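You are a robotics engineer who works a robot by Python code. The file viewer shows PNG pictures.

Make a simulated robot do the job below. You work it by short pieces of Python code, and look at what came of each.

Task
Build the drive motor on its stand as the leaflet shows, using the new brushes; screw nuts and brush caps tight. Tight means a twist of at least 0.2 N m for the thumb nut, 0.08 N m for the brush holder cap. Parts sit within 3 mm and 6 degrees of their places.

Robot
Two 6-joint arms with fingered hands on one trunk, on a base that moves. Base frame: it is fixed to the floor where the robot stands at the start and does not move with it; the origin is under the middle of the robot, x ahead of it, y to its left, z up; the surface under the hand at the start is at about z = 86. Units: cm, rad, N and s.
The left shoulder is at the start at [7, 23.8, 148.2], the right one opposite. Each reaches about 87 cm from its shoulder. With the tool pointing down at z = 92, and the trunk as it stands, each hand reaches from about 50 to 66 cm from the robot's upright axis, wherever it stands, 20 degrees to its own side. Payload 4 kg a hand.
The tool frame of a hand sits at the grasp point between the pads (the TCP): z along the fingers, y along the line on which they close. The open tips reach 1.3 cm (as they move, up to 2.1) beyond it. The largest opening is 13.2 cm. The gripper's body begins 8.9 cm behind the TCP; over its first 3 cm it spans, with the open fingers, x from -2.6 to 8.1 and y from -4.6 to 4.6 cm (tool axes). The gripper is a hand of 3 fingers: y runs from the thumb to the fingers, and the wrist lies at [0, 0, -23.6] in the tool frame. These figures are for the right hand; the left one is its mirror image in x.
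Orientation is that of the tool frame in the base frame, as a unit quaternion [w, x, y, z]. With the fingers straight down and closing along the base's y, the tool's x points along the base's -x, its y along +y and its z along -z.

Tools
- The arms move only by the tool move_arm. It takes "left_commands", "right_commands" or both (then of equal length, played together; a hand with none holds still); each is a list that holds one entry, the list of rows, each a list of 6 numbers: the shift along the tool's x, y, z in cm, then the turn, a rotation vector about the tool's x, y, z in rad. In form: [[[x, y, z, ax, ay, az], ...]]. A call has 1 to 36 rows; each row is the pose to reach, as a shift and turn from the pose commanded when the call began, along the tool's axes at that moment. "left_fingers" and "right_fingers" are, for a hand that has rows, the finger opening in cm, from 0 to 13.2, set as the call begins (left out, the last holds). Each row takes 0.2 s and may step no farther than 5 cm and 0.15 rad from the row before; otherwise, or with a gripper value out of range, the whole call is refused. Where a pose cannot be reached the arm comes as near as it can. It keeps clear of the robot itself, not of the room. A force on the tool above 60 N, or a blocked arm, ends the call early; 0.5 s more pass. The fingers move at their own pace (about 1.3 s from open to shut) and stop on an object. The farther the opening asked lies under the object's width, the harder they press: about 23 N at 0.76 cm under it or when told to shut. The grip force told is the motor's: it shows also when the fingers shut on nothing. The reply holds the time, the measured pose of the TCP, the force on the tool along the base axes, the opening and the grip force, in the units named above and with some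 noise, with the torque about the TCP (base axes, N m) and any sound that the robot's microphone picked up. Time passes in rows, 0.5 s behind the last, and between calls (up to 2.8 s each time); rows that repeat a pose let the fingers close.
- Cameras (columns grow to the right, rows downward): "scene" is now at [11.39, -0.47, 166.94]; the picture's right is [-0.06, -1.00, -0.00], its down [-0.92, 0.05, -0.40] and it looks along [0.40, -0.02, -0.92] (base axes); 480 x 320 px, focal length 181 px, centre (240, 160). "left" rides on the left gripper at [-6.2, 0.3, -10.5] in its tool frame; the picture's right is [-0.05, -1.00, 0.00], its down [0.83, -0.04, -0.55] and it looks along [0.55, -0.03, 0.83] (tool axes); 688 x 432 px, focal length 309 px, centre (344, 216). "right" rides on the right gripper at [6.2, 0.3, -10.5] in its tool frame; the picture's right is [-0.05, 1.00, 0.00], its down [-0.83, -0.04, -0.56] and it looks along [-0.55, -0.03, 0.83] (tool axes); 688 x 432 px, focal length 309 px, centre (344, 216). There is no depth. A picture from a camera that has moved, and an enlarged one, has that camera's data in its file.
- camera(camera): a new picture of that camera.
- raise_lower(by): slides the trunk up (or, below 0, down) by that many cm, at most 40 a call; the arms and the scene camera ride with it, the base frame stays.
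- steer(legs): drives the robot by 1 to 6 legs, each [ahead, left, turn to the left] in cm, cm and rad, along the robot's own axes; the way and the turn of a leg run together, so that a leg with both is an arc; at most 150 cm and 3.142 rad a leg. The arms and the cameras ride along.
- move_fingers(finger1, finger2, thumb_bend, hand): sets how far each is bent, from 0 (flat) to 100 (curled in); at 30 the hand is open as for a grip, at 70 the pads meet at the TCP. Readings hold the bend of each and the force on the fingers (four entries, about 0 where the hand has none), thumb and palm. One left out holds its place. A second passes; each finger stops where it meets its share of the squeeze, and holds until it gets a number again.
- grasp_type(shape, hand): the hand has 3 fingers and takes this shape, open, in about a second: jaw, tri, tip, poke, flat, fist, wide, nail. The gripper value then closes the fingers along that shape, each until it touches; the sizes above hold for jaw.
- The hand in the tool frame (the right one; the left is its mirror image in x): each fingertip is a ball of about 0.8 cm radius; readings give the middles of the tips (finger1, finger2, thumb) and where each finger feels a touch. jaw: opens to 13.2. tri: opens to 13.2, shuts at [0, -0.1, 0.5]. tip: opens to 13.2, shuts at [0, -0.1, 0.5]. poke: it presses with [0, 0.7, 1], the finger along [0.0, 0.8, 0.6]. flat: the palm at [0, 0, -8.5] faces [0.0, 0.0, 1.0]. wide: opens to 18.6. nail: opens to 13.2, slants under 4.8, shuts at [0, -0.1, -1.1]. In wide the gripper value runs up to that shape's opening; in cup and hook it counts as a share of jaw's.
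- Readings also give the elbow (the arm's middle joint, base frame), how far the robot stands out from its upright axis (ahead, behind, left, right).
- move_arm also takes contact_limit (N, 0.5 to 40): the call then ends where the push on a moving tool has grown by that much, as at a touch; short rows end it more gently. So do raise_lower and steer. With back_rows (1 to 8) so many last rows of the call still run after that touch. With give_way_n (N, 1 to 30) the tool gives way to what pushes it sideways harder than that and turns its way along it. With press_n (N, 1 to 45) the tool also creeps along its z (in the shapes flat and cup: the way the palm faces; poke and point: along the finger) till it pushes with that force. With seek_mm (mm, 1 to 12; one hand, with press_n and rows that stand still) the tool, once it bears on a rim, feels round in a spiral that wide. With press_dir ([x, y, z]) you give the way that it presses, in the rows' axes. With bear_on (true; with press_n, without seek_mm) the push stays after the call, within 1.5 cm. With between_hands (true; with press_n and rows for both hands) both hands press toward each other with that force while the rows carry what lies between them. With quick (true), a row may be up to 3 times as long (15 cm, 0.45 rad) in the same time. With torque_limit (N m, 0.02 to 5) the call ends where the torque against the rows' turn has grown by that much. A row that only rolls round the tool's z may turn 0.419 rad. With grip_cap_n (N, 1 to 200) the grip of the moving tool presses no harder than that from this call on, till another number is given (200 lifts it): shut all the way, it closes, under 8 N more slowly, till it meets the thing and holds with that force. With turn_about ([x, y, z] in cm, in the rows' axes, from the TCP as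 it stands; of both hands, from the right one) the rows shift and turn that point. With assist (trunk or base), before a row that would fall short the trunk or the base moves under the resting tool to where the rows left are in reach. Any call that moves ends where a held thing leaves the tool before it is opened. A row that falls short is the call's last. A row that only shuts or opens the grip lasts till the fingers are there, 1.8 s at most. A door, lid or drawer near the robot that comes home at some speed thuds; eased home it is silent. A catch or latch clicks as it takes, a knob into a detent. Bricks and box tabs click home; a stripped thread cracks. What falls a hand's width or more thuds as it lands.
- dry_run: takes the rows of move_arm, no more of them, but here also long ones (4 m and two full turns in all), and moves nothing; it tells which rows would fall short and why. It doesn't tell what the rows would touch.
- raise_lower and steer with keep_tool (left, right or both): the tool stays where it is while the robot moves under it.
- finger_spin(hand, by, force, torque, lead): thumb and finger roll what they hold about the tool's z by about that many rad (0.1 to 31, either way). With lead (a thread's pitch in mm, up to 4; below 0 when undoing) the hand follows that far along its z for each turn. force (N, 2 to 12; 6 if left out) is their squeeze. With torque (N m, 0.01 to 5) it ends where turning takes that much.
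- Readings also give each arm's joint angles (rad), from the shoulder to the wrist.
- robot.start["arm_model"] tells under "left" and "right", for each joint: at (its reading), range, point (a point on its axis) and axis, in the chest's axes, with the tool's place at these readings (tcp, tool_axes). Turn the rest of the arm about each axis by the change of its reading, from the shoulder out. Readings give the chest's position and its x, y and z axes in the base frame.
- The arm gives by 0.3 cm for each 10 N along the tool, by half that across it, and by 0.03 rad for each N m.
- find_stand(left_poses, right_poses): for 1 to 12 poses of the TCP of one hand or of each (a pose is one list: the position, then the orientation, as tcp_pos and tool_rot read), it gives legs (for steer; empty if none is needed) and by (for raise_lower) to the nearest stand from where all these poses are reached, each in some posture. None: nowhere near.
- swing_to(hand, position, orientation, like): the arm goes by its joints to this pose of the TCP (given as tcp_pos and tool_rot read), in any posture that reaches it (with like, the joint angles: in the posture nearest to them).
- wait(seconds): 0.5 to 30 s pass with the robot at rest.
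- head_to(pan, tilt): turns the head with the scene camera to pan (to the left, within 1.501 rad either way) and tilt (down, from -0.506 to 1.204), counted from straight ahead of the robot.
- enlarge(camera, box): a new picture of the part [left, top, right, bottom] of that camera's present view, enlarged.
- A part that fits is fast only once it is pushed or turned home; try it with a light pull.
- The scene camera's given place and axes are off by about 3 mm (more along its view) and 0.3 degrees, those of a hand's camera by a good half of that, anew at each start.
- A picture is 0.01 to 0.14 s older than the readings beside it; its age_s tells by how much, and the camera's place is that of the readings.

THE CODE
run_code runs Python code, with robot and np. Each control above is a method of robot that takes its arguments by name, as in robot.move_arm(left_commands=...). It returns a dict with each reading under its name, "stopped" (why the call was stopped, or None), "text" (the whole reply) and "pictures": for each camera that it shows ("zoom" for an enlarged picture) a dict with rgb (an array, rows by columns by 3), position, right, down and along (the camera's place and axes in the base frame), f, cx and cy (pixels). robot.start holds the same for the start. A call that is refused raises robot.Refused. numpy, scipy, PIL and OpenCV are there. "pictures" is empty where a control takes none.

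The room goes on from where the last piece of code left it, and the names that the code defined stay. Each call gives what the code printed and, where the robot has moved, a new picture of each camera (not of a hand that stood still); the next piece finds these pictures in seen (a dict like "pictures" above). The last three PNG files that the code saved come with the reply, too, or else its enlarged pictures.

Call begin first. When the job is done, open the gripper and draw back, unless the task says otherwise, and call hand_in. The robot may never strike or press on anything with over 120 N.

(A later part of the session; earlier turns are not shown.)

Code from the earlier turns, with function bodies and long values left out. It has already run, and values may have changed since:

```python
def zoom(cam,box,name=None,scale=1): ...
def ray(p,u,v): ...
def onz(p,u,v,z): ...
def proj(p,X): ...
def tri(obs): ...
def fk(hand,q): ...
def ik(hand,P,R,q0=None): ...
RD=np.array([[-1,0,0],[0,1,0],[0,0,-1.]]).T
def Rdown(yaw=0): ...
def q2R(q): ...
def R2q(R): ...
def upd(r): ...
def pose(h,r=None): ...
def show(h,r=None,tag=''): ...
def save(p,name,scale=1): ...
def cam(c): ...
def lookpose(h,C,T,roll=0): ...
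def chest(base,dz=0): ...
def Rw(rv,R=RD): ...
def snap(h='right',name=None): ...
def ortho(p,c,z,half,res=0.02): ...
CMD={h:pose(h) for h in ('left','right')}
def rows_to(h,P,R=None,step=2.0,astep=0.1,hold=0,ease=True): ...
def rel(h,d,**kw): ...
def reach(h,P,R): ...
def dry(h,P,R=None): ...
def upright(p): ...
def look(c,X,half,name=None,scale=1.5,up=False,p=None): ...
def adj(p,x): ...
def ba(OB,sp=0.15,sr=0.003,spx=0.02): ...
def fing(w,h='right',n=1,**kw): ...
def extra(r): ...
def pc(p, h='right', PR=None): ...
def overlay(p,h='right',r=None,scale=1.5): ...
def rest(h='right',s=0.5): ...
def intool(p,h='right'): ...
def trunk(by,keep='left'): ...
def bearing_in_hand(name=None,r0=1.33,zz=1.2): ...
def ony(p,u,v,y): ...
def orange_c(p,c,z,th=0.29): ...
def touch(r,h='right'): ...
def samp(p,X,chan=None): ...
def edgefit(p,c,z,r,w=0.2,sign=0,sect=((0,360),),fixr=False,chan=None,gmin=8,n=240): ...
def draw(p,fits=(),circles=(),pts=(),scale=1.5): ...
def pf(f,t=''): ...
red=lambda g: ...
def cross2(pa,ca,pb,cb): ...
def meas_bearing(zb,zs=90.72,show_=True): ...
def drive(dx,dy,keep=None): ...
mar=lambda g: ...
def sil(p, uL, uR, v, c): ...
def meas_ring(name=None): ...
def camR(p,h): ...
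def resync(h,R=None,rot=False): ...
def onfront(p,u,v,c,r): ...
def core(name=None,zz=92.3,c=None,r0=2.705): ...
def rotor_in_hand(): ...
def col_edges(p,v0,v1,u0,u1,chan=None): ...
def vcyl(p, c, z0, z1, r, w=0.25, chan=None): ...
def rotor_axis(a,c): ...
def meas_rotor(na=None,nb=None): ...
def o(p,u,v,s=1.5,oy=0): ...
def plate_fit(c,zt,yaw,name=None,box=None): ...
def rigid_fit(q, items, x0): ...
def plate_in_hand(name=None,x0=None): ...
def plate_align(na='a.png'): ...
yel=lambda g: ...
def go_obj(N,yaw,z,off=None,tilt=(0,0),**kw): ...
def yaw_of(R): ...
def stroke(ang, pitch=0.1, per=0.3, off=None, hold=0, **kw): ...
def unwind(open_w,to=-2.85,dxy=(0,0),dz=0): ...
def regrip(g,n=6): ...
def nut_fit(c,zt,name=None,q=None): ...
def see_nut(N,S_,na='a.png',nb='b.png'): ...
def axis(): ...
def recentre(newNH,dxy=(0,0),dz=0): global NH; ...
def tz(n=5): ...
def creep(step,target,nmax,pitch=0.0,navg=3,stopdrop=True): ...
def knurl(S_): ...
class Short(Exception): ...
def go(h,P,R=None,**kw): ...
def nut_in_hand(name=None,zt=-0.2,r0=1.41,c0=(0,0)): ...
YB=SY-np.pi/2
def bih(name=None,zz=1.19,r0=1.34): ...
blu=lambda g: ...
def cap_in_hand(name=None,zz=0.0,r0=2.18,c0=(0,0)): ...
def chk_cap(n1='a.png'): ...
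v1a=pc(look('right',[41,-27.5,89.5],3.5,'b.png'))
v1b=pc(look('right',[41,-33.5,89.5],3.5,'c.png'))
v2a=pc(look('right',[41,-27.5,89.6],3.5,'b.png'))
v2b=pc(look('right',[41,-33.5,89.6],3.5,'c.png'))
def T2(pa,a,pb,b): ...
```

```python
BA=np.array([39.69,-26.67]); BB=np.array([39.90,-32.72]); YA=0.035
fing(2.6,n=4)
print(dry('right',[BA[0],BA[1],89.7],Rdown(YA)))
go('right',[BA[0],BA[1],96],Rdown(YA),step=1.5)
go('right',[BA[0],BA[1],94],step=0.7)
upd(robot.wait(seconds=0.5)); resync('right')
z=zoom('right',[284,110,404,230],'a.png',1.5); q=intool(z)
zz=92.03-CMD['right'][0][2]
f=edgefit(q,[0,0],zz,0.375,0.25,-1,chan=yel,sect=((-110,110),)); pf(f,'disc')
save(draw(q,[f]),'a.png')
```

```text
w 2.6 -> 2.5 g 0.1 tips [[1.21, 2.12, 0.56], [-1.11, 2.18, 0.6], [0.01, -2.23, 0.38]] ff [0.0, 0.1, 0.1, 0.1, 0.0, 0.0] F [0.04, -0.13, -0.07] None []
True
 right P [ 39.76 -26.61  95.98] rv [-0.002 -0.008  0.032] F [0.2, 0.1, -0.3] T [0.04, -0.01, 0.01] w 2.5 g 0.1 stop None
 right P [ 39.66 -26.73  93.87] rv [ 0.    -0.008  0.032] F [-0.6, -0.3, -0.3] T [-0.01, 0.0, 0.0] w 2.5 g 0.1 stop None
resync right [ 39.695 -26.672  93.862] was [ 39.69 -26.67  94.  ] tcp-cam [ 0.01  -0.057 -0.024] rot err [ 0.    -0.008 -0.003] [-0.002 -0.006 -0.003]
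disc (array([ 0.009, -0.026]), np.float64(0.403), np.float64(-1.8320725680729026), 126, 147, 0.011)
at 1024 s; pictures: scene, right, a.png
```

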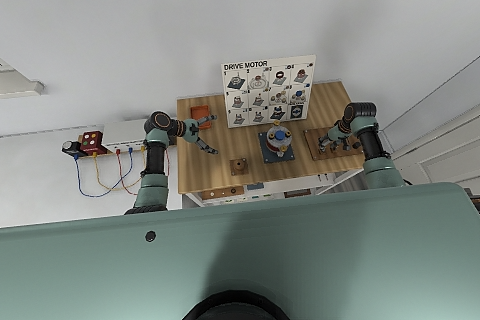

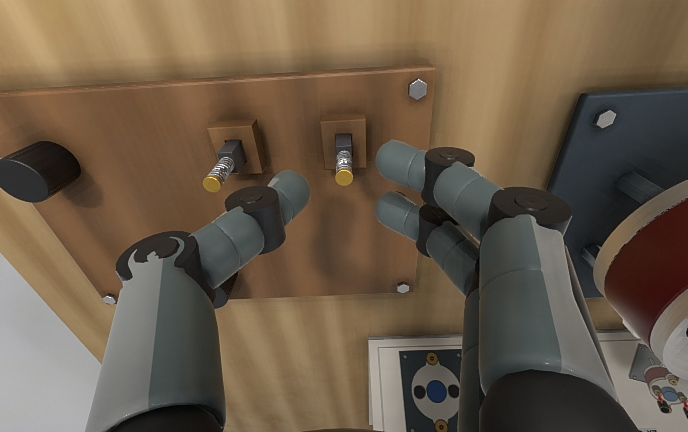

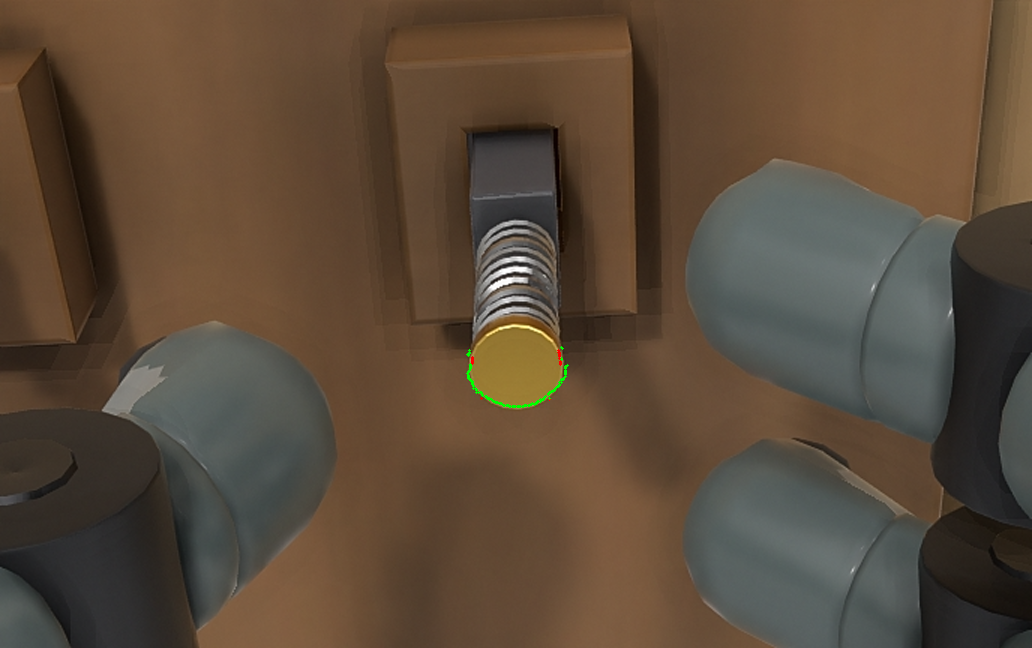

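```python
P=CMD['right'][0]
go('right',[P[0]+0.0,P[1]-0.1,89.8],step=0.4,contact_limit=3)
upd(robot.wait(seconds=0.5)); print(pose('right')[0])
z=zoom('right',[284,150,404,255],'a.png',1.5); q=intool(z); vq=q
print(z['rgb'].shape)
```

```text
right P [ 39.71 -26.68  89.81] rv [ 0.    -0.008  0.032] F [-0.3, 0.2, -0.3] T [0.01, 0.02, 0.02] w 2.5 g 0.1 stop None
[ 39.72 -26.67  89.82]
(432, 688, 3)
at 1028 s; pictures: scene, right, a.png
```

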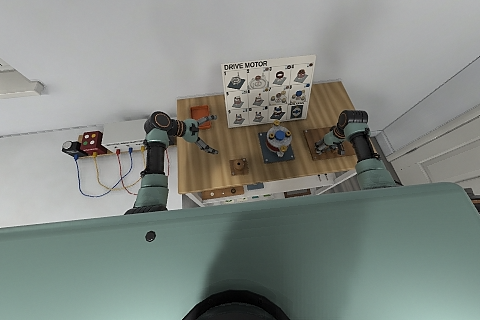

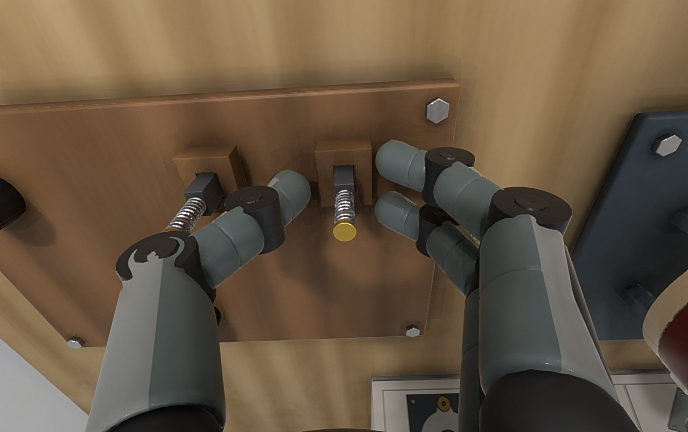

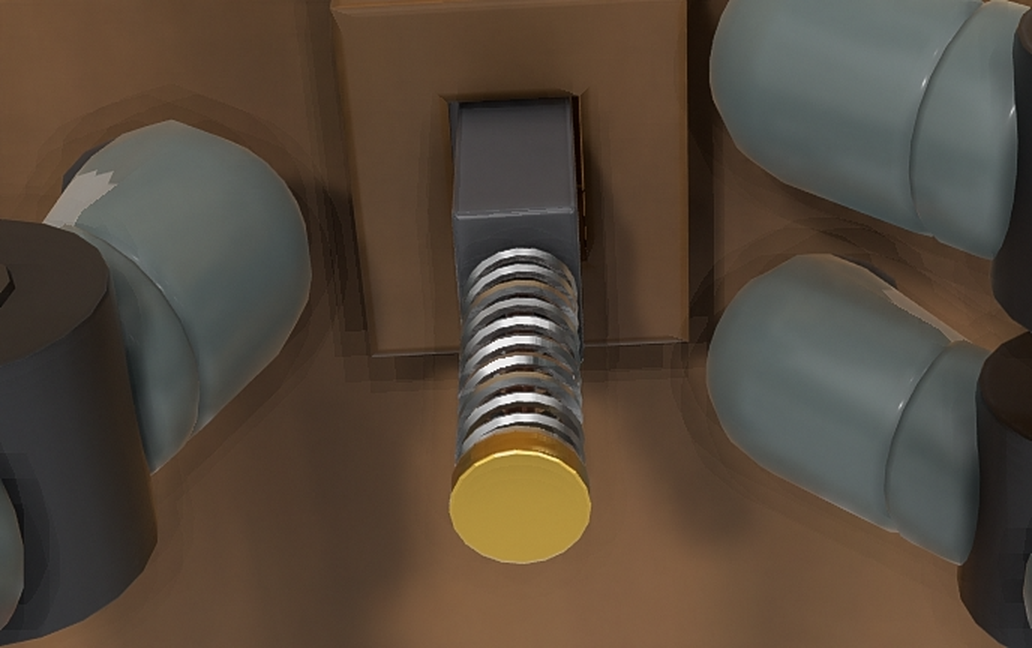

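```python
for zc in (-0.3,-0.15,0):
    print(zc,onz(q,454/1.5,216/1.5,zc),onz(q,578/1.5,211/1.5,zc),'disc',onz(q,520/1.5,506/1.5,zc+2.37),'wood edge',onz(q,515/1.5,99/1.5,zc-1.55),'wood far',onz(q,372/1.5,356/1.5,zc-1.55),onz(q,688/1.5,342/1.5,zc-1.55))
```

```text
-0.3 [-0.441 -0.408 -0.3  ] [-0.436  0.398 -0.3  ] disc [ 0.161 -0.013  2.07 ] wood edge [-0.537 -0.007 -1.85 ] wood far [ 1.571 -1.23  -1.85 ] [ 1.571  1.223 -1.85 ]
-0.15 [-0.521 -0.398 -0.15 ] [-0.515  0.397 -0.15 ] disc [ 0.049 -0.008  2.22 ] wood edge [-0.605 -0.003 -1.7  ] wood far [ 1.477 -1.212 -1.7  ] [ 1.477  1.212 -1.7  ]
0 [-0.6   -0.389  0.   ] [-0.595  0.396  0.   ] disc [-0.063 -0.002  2.37 ] wood edge [-0.674  0.001 -1.55 ] wood far [ 1.384 -1.193 -1.55 ] [ 1.383  1.201 -1.55 ]
at 1028 s; pictures: none, as the robot has not moved
```

```python
rel('right',[0.06,-0.07,0],step=0.3)
fing(1.2,n=3,grip_cap_n=4)
r=fing(0,n=8,grip_cap_n=4); print(touch(r))
z=zoom('right',[284,150,404,255],'a.png',1.5); q=intool(z)
```

```text
right P [ 39.85 -26.86  89.89] rv [ 0.    -0.008  0.032] F [-1.2, 0.8, 0.4] T [0.02, -0.02, -0.01] w 2.5 g 0.0 stop None
  w 1.2 -> 1.3 g 0.1 tips [[1.26, 1.26, 0.55], [-1.28, 1.45, 0.47], [-0.01, -1.56, 0.29]] ff [0.1, 0.1, 0.0, 0.0, 0.0, 0.0] F [0.08, 0.25, 0.04] None []
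  w 0 -> 0.18 g 3.8 tips [[1.15, 0.67, 0.42], [-1.23, 0.98, 0.53], [-0.03, -0.9, 0.4]] ff [1.3, 2.7, 0.0, 0.0, 3.0, 0.1] F [-0.4, -0.1, 0.27] None []
[[0.51, 0.57, 0.54], [-0.59, 0.54, 0.49], [-0.14, -0.2, 0.42]]
at 1033 s; pictures: scene, right, a.png
```

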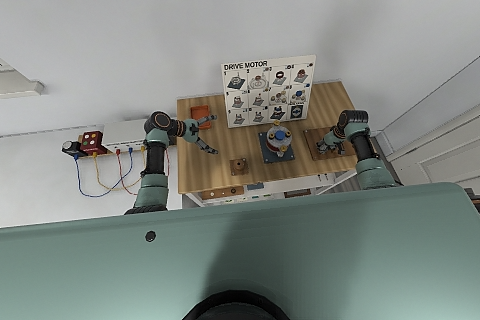

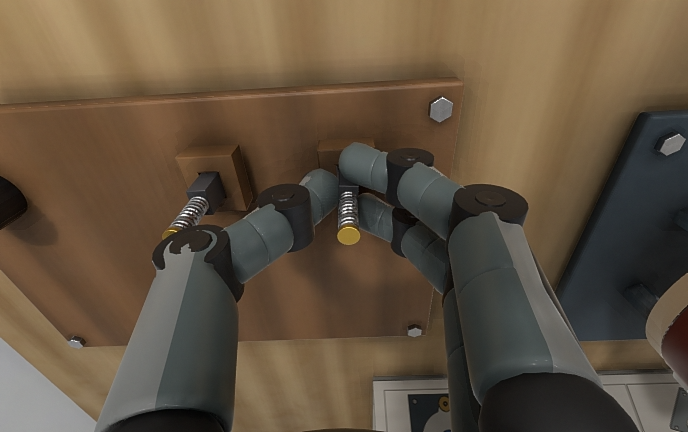

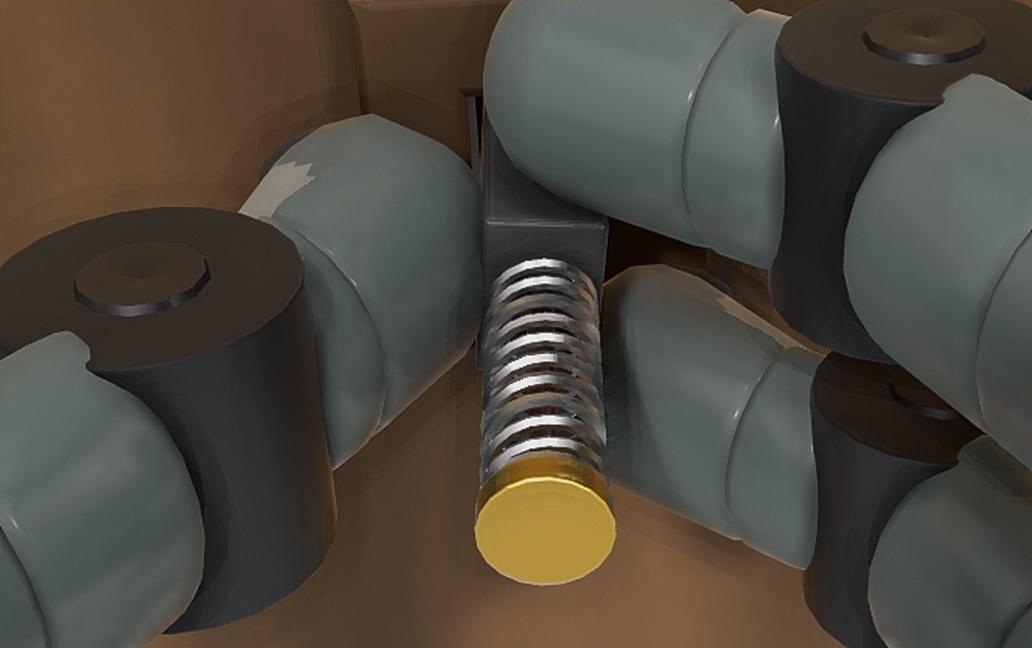

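```python
r=rel('right',[0,0,0.6],step=0.15); print(r['right_finger forces'],r['right_fingertips'],touch(r))
z=zoom('right',[284,130,404,255],'a.png',1.5)
r=rel('right',[0,0,0.8],step=0.15); print(r['right_finger forces'],r['right_fingertips'],touch(r))
upd(robot.wait(seconds=0.5))
z=zoom('right',[284,130,404,255],'b.png',1.5)
```

```text
right P [ 39.89 -26.74  90.53] rv [ 0.    -0.008  0.032] F [-0.7, -0.8, -1.4] T [-0.03, 0.01, 0.01] w 0.31 g 3.8 stop None
[1.8, 3.0, 0.1, 0.0, 3.0, 0.0] [[1.2, 0.65, 0.4], [-1.23, 0.98, 0.53], [-0.03, -0.9, 0.4]] [[0.47, 0.55, 0.5], [-0.72, 0.6, 0.5], [-0.09, -0.24, 0.35]]
 right P [ 39.94 -26.77  91.29] rv [ 0.    -0.008  0.032] F [0.4, 0.5, -0.5] T [-0.02, -0.01, -0.01] w 0.16 g 4.2 stop None
[1.4, 3.2, 0.0, 0.0, 2.7, 0.0] [[1.23, 0.73, 0.49], [-1.23, 0.98, 0.53], [-0.03, -0.9, 0.4]] [[0.44, 0.58, 0.58], [-0.64, 0.5, 0.57], [-0.22, -0.25, 0.36]]
at 1037 s; pictures: scene, right, a.png, b.png
```

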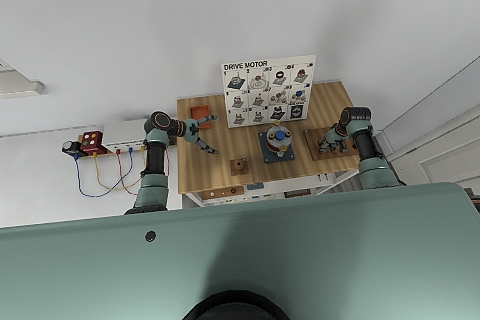

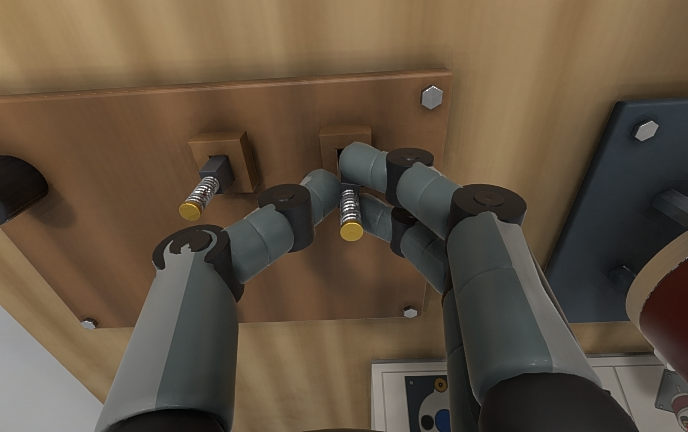

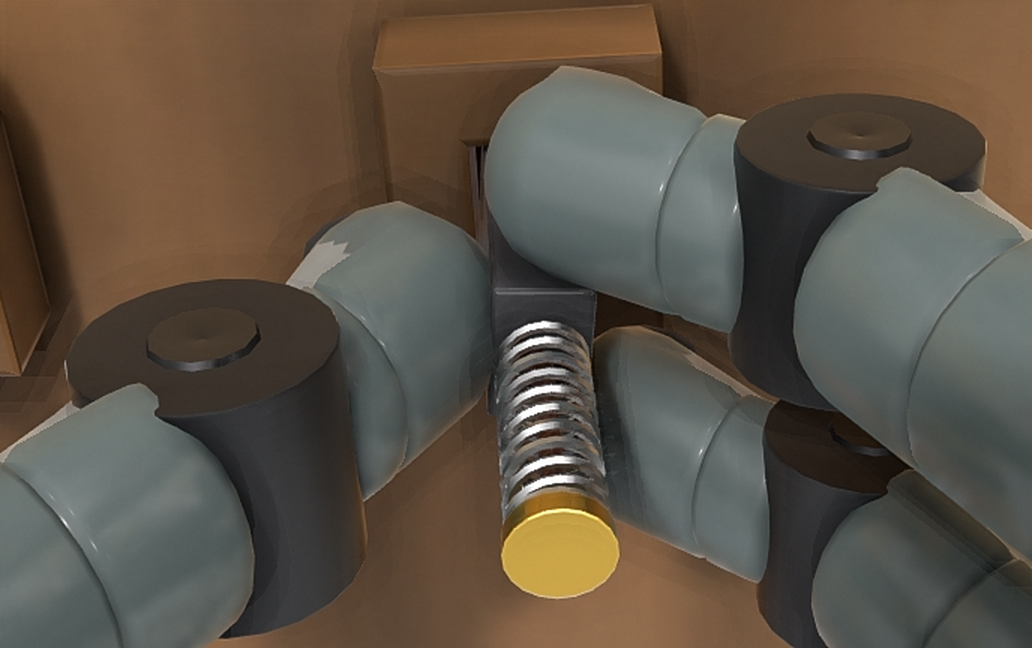

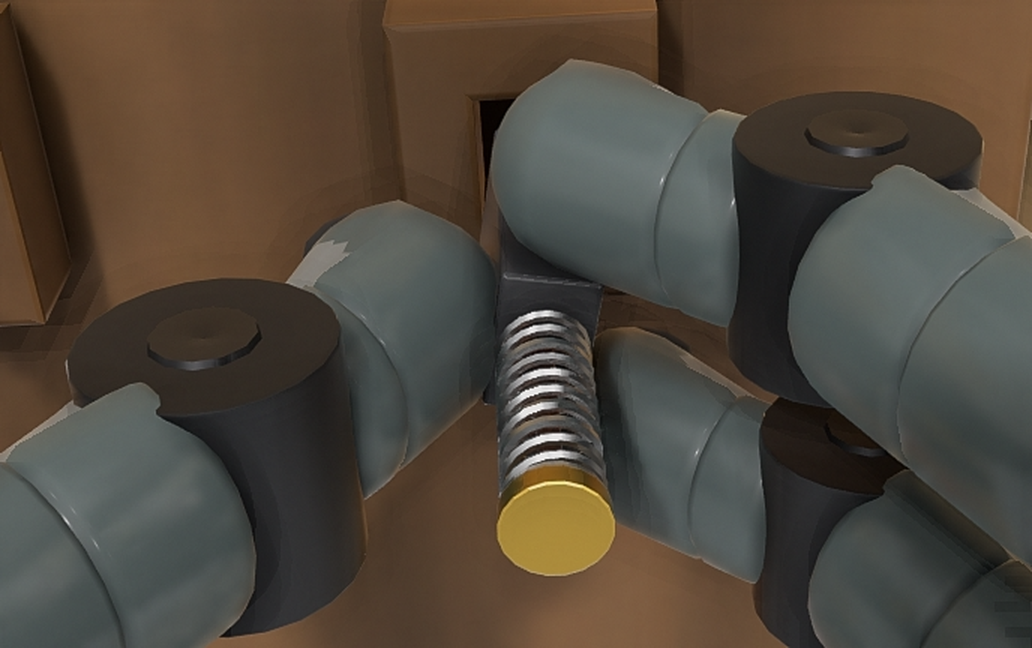

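```python
upd(robot.wait(seconds=3))
z=zoom('right',[284,130,404,255],'a.png',1.5)
r=rel('right',[0,0,10.5],step=0.8); print(r['right_finger forces'],r['right_fingertips'],touch(r))
upd(robot.wait(seconds=0.5))
z=zoom('right',[284,130,404,255],'b.png',1.5)
z=look('left',CMD['right'][0]+[0,0,-0.3],5,'c.png',up=True)
```

```text
right P [ 39.73 -26.85 101.86] rv [-0.002 -0.008  0.032] F [0.1, -0.2, 0.0] T [-0.02, 0.01, 0.02] w 0.2 g 3.8 stop None
[1.5, 3.4, 0.0, 0.0, 3.0, 0.0] [[1.23, 0.73, 0.49], [-1.23, 0.92, 0.41], [-0.03, -0.9, 0.4]] [[0.48, 0.48, 0.45], [-0.64, 0.5, 0.5], [-0.12, -0.17, 0.43]]
at 1044 s; pictures: scene, right, a.png, b.png, c.png
```

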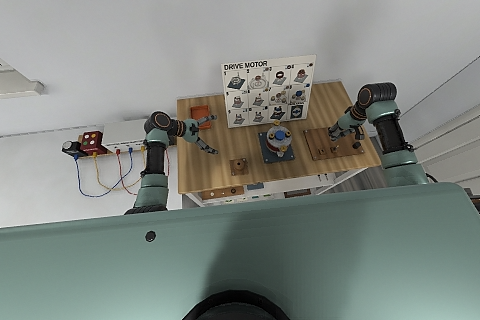

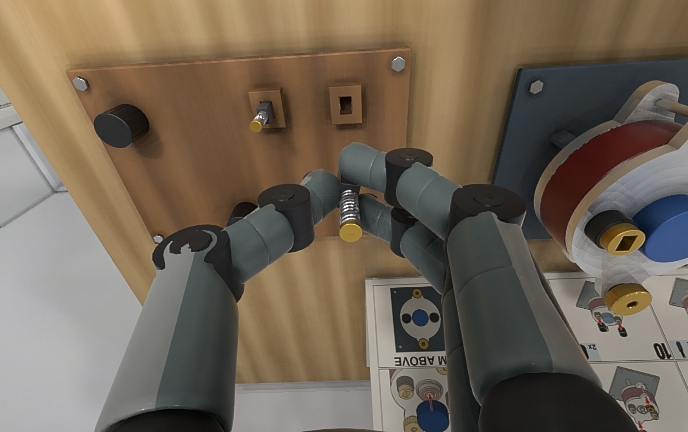

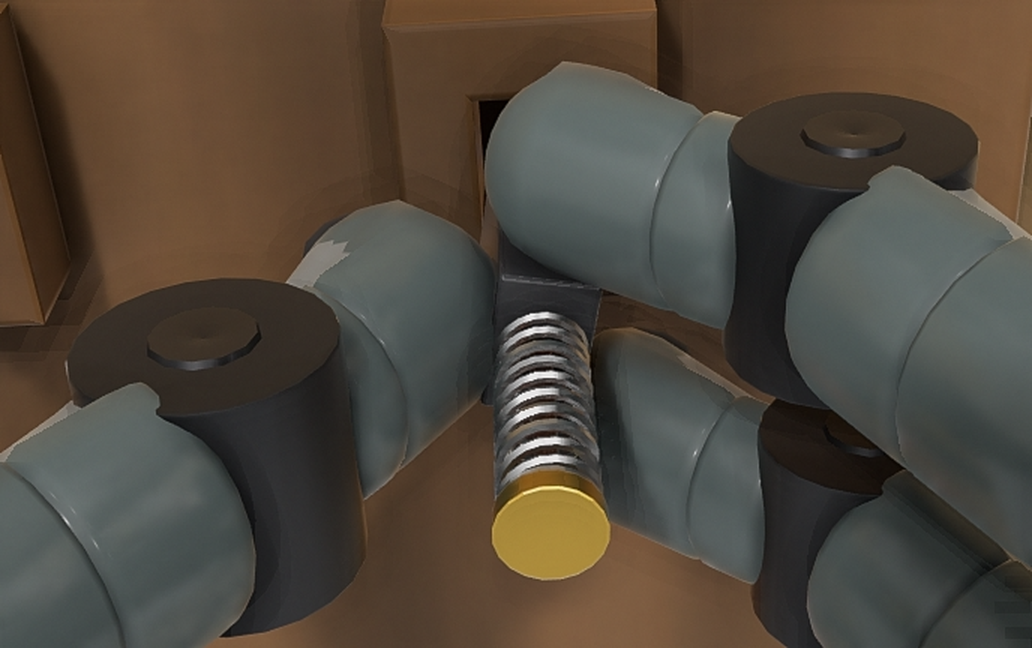

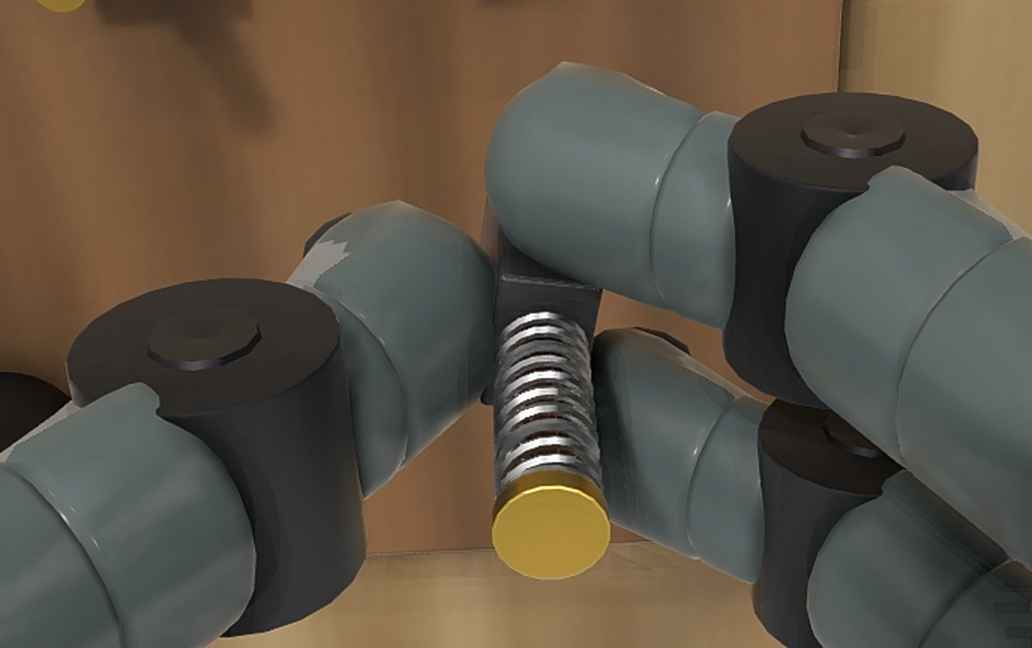

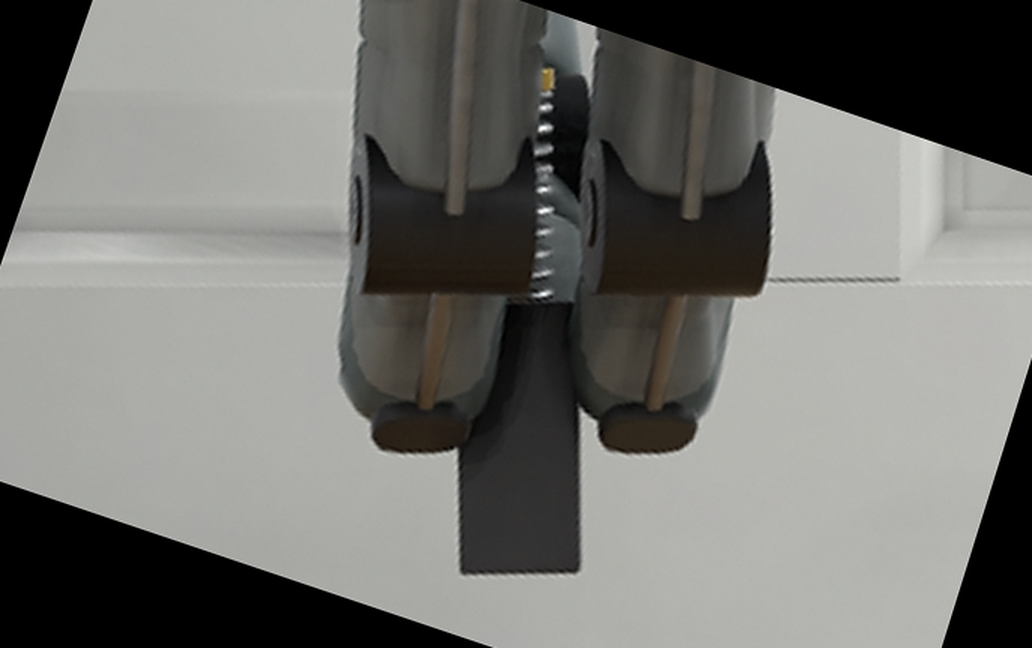

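```python
q=intool(zoom('right',[284,130,404,255]))
Pc=np.array([onz(q,u/1.5,v/1.5,-0.15) for u,v in [(501,277),(601,289),(482,402)]]); print(Pc,'centre',(Pc[1]+Pc[2])/2,'yaw',np.arctan2(*(Pc[2]-Pc[0])[1::-1]),np.arctan2(*(Pc[1]-Pc[0])[1::-1])-np.pi/2)
print('disc',onz(q,551/1.5,533/1.5,2.22))
HR=np.array([45.97,-9.13]); HL=np.array([45.72,-1.5])
go('right',[HR[0],HR[1],102],Rdown(0.2),step=1.2,astep=0.08)
upd(robot.wait(seconds=0.5)); resync('right')
s1=(look('left',CMD['right'][0]+[0,0,-2.5],4.2,'a.png',up=True),CMD['right'])
go('right',CMD['right'][0],Rdown(0.2-np.pi/2),step=1.2,astep=0.08)
upd(robot.wait(seconds=0.5)); print(pose('right')[0])
s2=(look('left',CMD['right'][0]+[0,0,-2.5],4.2,'b.png',up=True),CMD['right'])
z=zoom('right',[304,130,384,215],'c.png',1.5)
```

```text
[[-0.576 -0.112 -0.15 ]
 [-0.433  0.646 -0.15 ]
 [ 0.538 -0.328 -0.15 ]] centre [ 0.053  0.159 -0.15 ] yaw -0.191637086080565 -0.18619655330971918
disc [0.095 0.199 2.22 ]
 right P [ 46.06  -9.05 101.98] rv [ 0.002 -0.006  0.204] F [0.0, -1.0, -1.2] T [0.03, 0.01, 0.0] w 0.2 g 4.1 stop None
resync right [ 46.032  -9.05  101.974] was [ 45.97  -9.13 102.  ] tcp-cam [ 0.035 -0.041 -0.028] rot err [ 0.003 -0.006  0.004] [ 0.002 -0.003  0.005]
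 right P [ 45.8   -9.03 102.07] rv [ 0.002 -0.004 -1.367] F [-0.1, 0.2, -0.2] T [-0.02, 0.01, -0.01] w 0.2 g 4.2 stop None
[ 45.85  -9.04 102.08]
at 1058 s; pictures: scene, right, a.png, b.png, c.png
```

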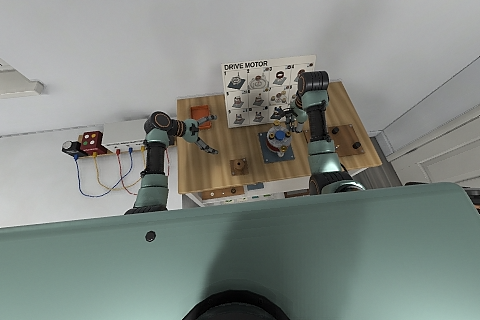

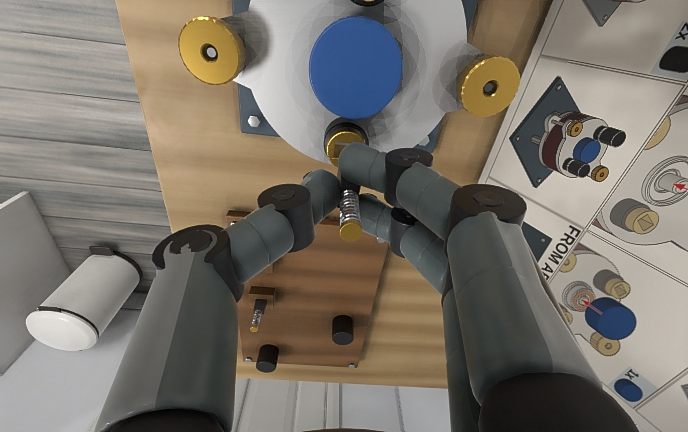

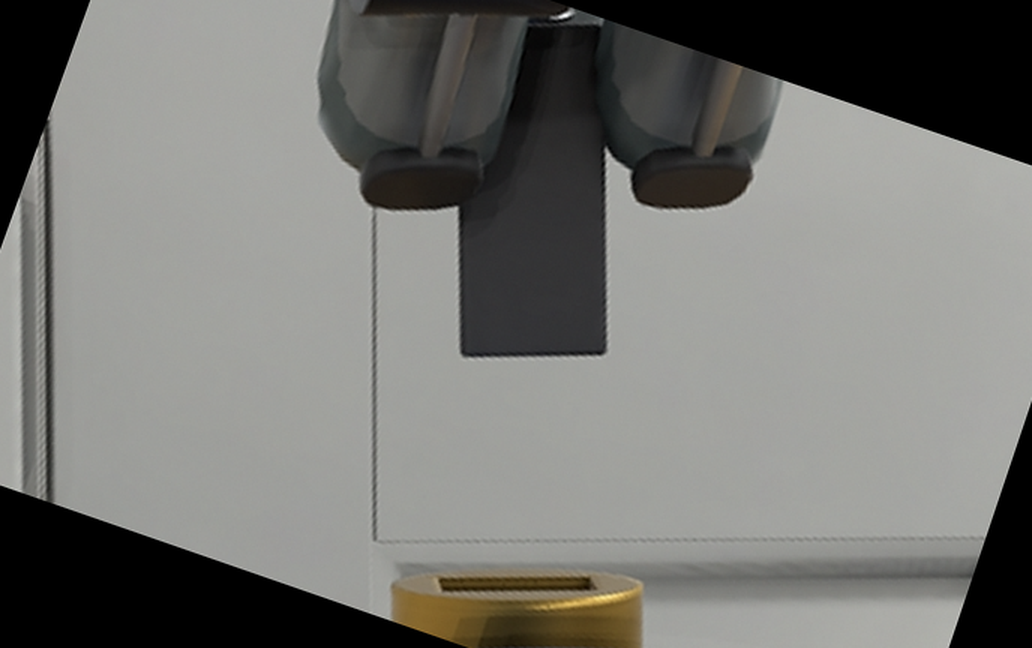

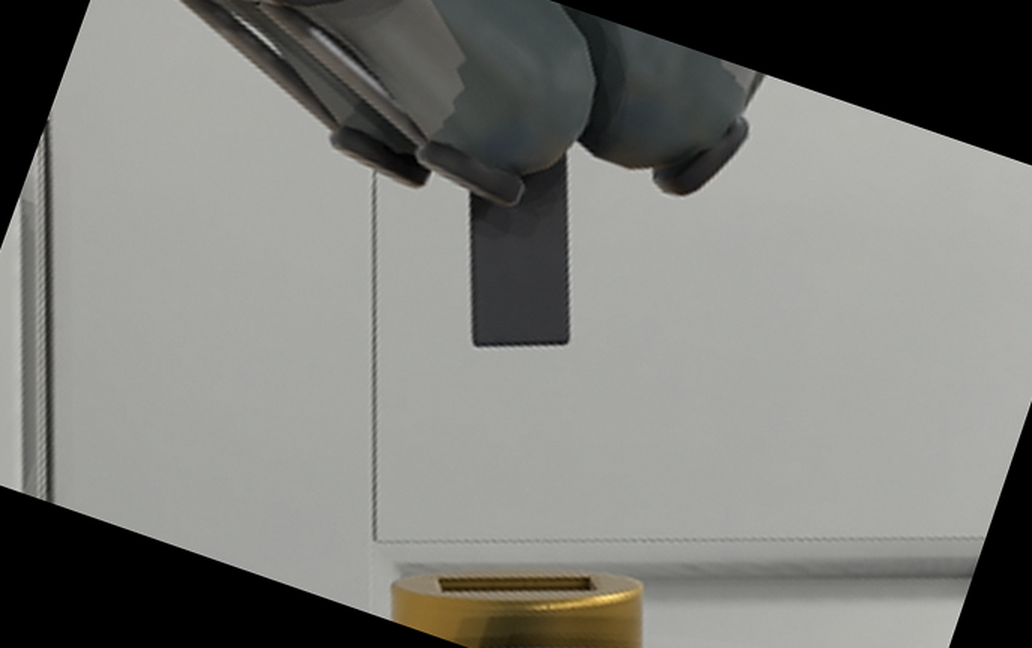

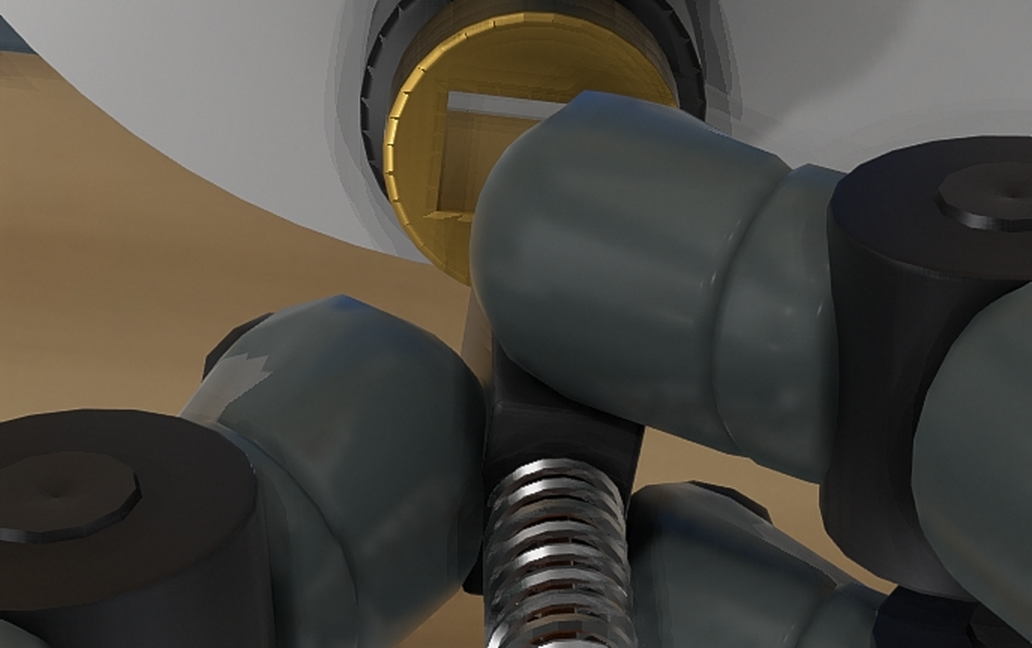

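```python
BH=dict(bot=np.array([0.007,0.115,-2.75]),ax=np.array([0.018,0.017,1.0]),yaw=-0.19)
def brush_pose(H,zb,slot=0.033):
    R0=Rdown(slot-BH['yaw']); B=R0@RD.T
    a=B@BH['ax']; rv=np.cross(a,[0,0,1.])+np.array([-0.002,0.005,0])
    R=Rw(rv,R0); B=R@RD.T
    return np.r_[H[:2],zb]-B@BH['bot'],R
HRc=np.array([CMD['right'][0][0]+0.135,-9.13])
P,R=brush_pose(HRc,99.2); go('right',P,R,step=1,astep=0.08)
P,R=brush_pose(HRc,98.2); go('right',P,R,step=0.3,contact_limit=2)
upd(robot.wait(seconds=0.5)); print(pose('right')[0],CMD['right'][0])
s1=look('left',[46,-9.13,98],3.5,'a.png',up=True)
z=zoom('right',[294,115,394,215],'b.png',1.5); q=pc(z)
```

```text
right P [ 46.14  -9.46 102.08] rv [ 0.016 -0.014  0.222] F [0.6, -0.6, -0.2] T [-0.02, 0.03, -0.03] w 0.21 g 4.1 stop None
 right P [ 46.09  -9.24 101.14] rv [ 0.014 -0.014  0.22 ] F [0.2, 0.2, 0.7] T [0.01, 0.0, -0.01] w 0.22 g 4.0 stop None
[ 46.09  -9.25 101.13] [ 46.162  -9.295 100.947]
at 1066 s; pictures: scene, right, a.png, b.png
```

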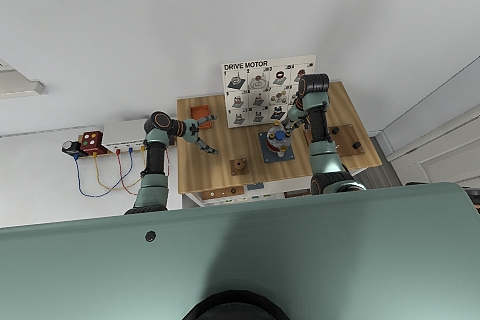

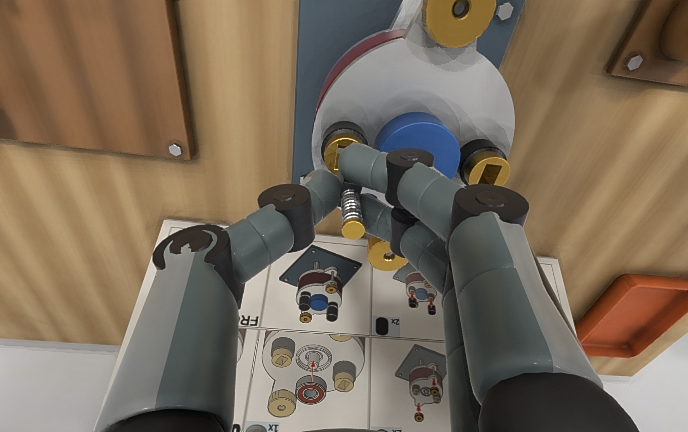

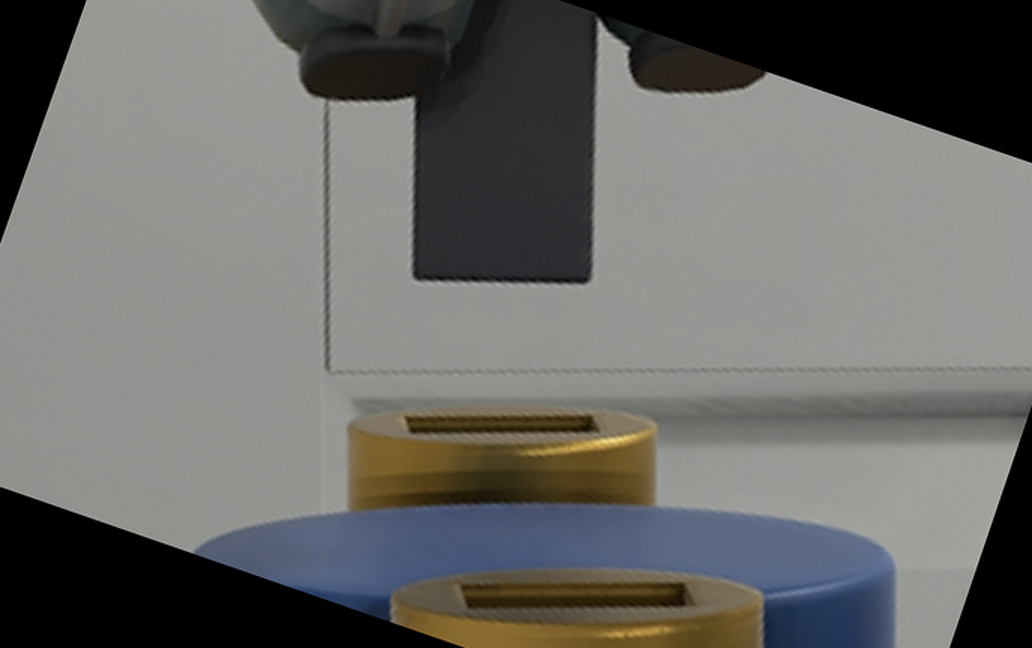

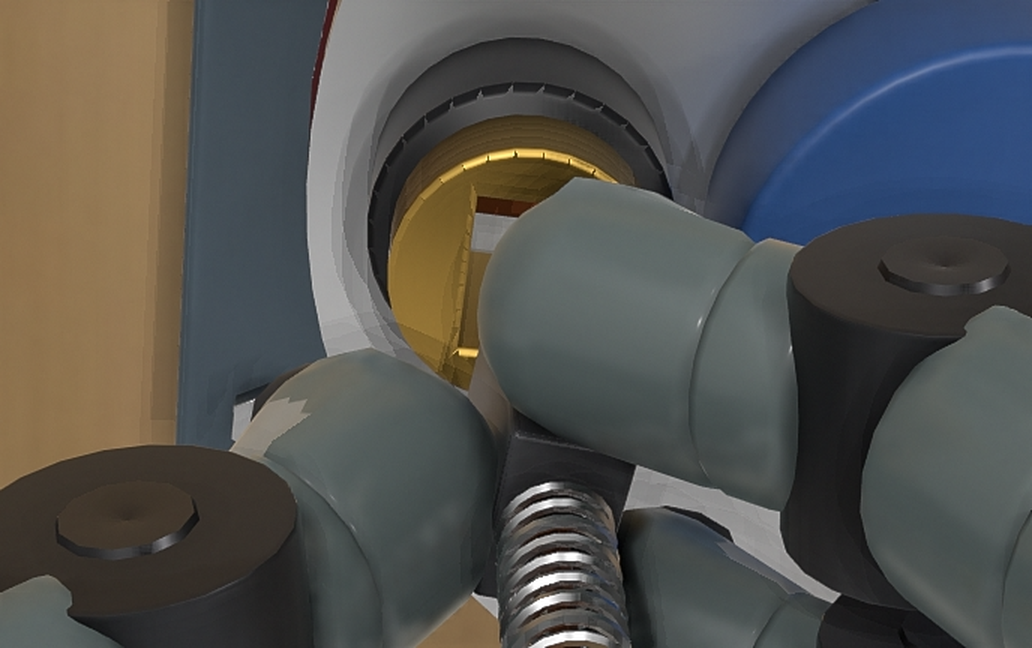

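```python
f=edgefit(q,HRc,97.2,1.065,0.25,-1,chan=yel,sect=((225,330),),fixr=True); pf(f,'holder arc')
print('slot -y edge',onz(q,477/1.5,197/1.5,97.13),onz(q,459/1.5,348/1.5,97.13))
z=zoom('right',[314,150,384,245],'b.png',1.5); q2=pc(z); qh=intool(z)
z=zoom('right',[324,150,364,185],'c.png',1.5); q3=pc(z)
zz=zoom('right',[400,120,530,210]); q4=pc(zz)
fl=edgefit(q4,HL+[0.15,0],97.2,1.065,0.3,-1,chan=yel,sect=((60,300),)); pf(fl,'holder L')
save(draw(q4,[fl]),'a.png')
```

```text
holder arc (array([46.079, -9.206]), 1.065, 97.2, 64, 66, 0.007)
slot -y edge [45.522 -9.667 97.13 ] [46.781 -9.608 97.13 ]
holder L (array([45.82 , -1.631]), np.float64(1.053), 97.2, 145, 160, 0.004)
at 1066 s; pictures: b.png, c.png, a.png
```

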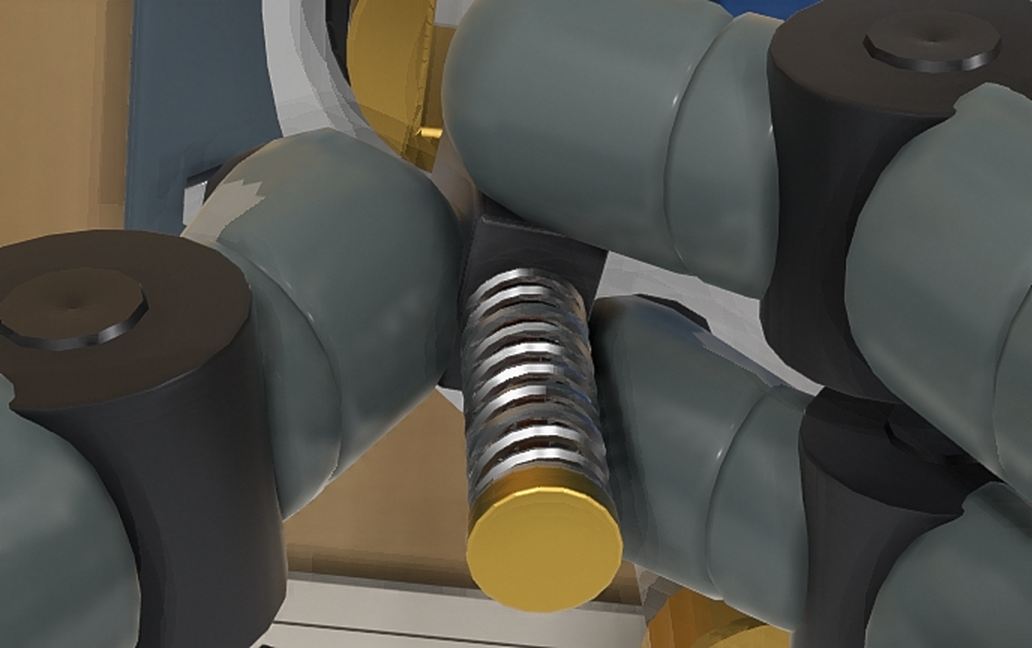

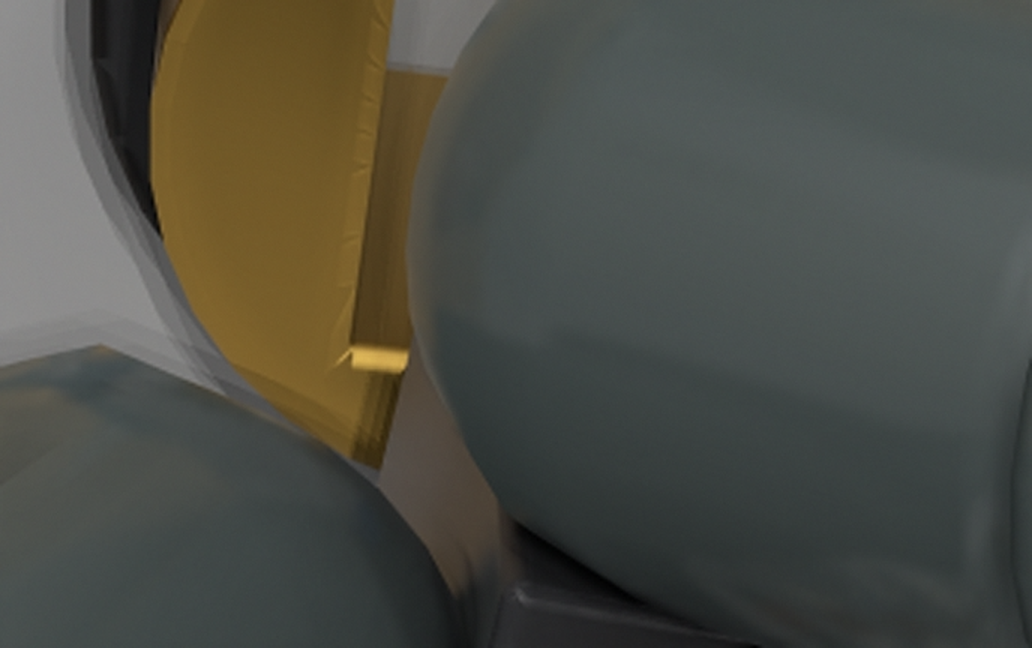

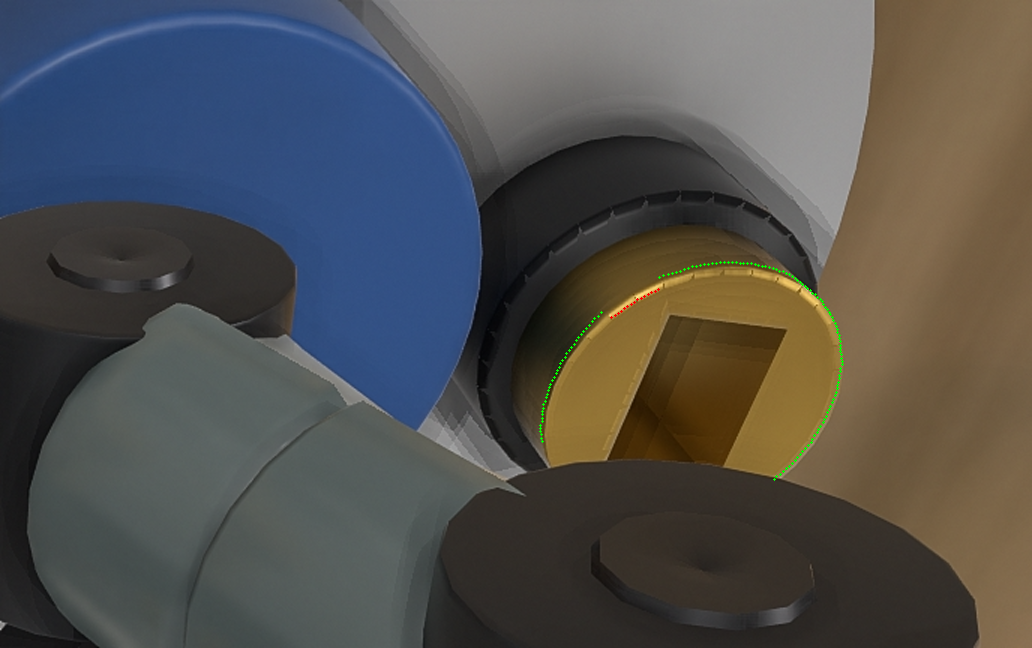

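```python
Pc=np.array([onz(qh,u/1.5,v/1.5,-0.15) for u,v in [(484,219),(607,250),(440,386)]]); print(Pc,'centre',(Pc[1]+Pc[2])/2,'yaw',np.arctan2(*(Pc[2]-Pc[0])[1::-1]),np.arctan2(*(Pc[1]-Pc[0])[1::-1])-np.pi/2)
print('disc',onz(qh,545/1.5,549/1.5,2.22))
print('bottom -y edge',onz(q3,412/1.5,345/1.5,98.2),onz(q3,380/1.5,478/1.5,98.2))
print('slot edge',onz(q3,392/1.5,10/1.5,97.13),onz(q3,351/1.5,345/1.5,97.13))
r=upd(robot.wait(seconds=2)); print(r['right_fingertips'],r['right_finger forces'])
z=zoom('right',[314,150,384,245],'b.png',1.5)
```

```text
[[-0.628  0.017 -0.15 ]
 [-0.388  0.722 -0.15 ]
 [ 0.492 -0.308 -0.15 ]] centre [ 0.052  0.207 -0.15 ] yaw -0.2824708982842217 -0.32731423461541964
disc [0.    0.288 2.22 ]
bottom -y edge [46.242 -9.532 98.2  ] [46.63  -9.554 98.2  ]
slot edge [45.79  -9.658 97.13 ] [46.778 -9.615 97.13 ]
[[1.28, 0.64, 0.41], [-1.23, 0.92, 0.41], [-0.03, -0.9, 0.4]] [1.1, 3.4, 0.0, 0.0, 2.6, 0.0]
at 1068 s; pictures: scene, b.png
```

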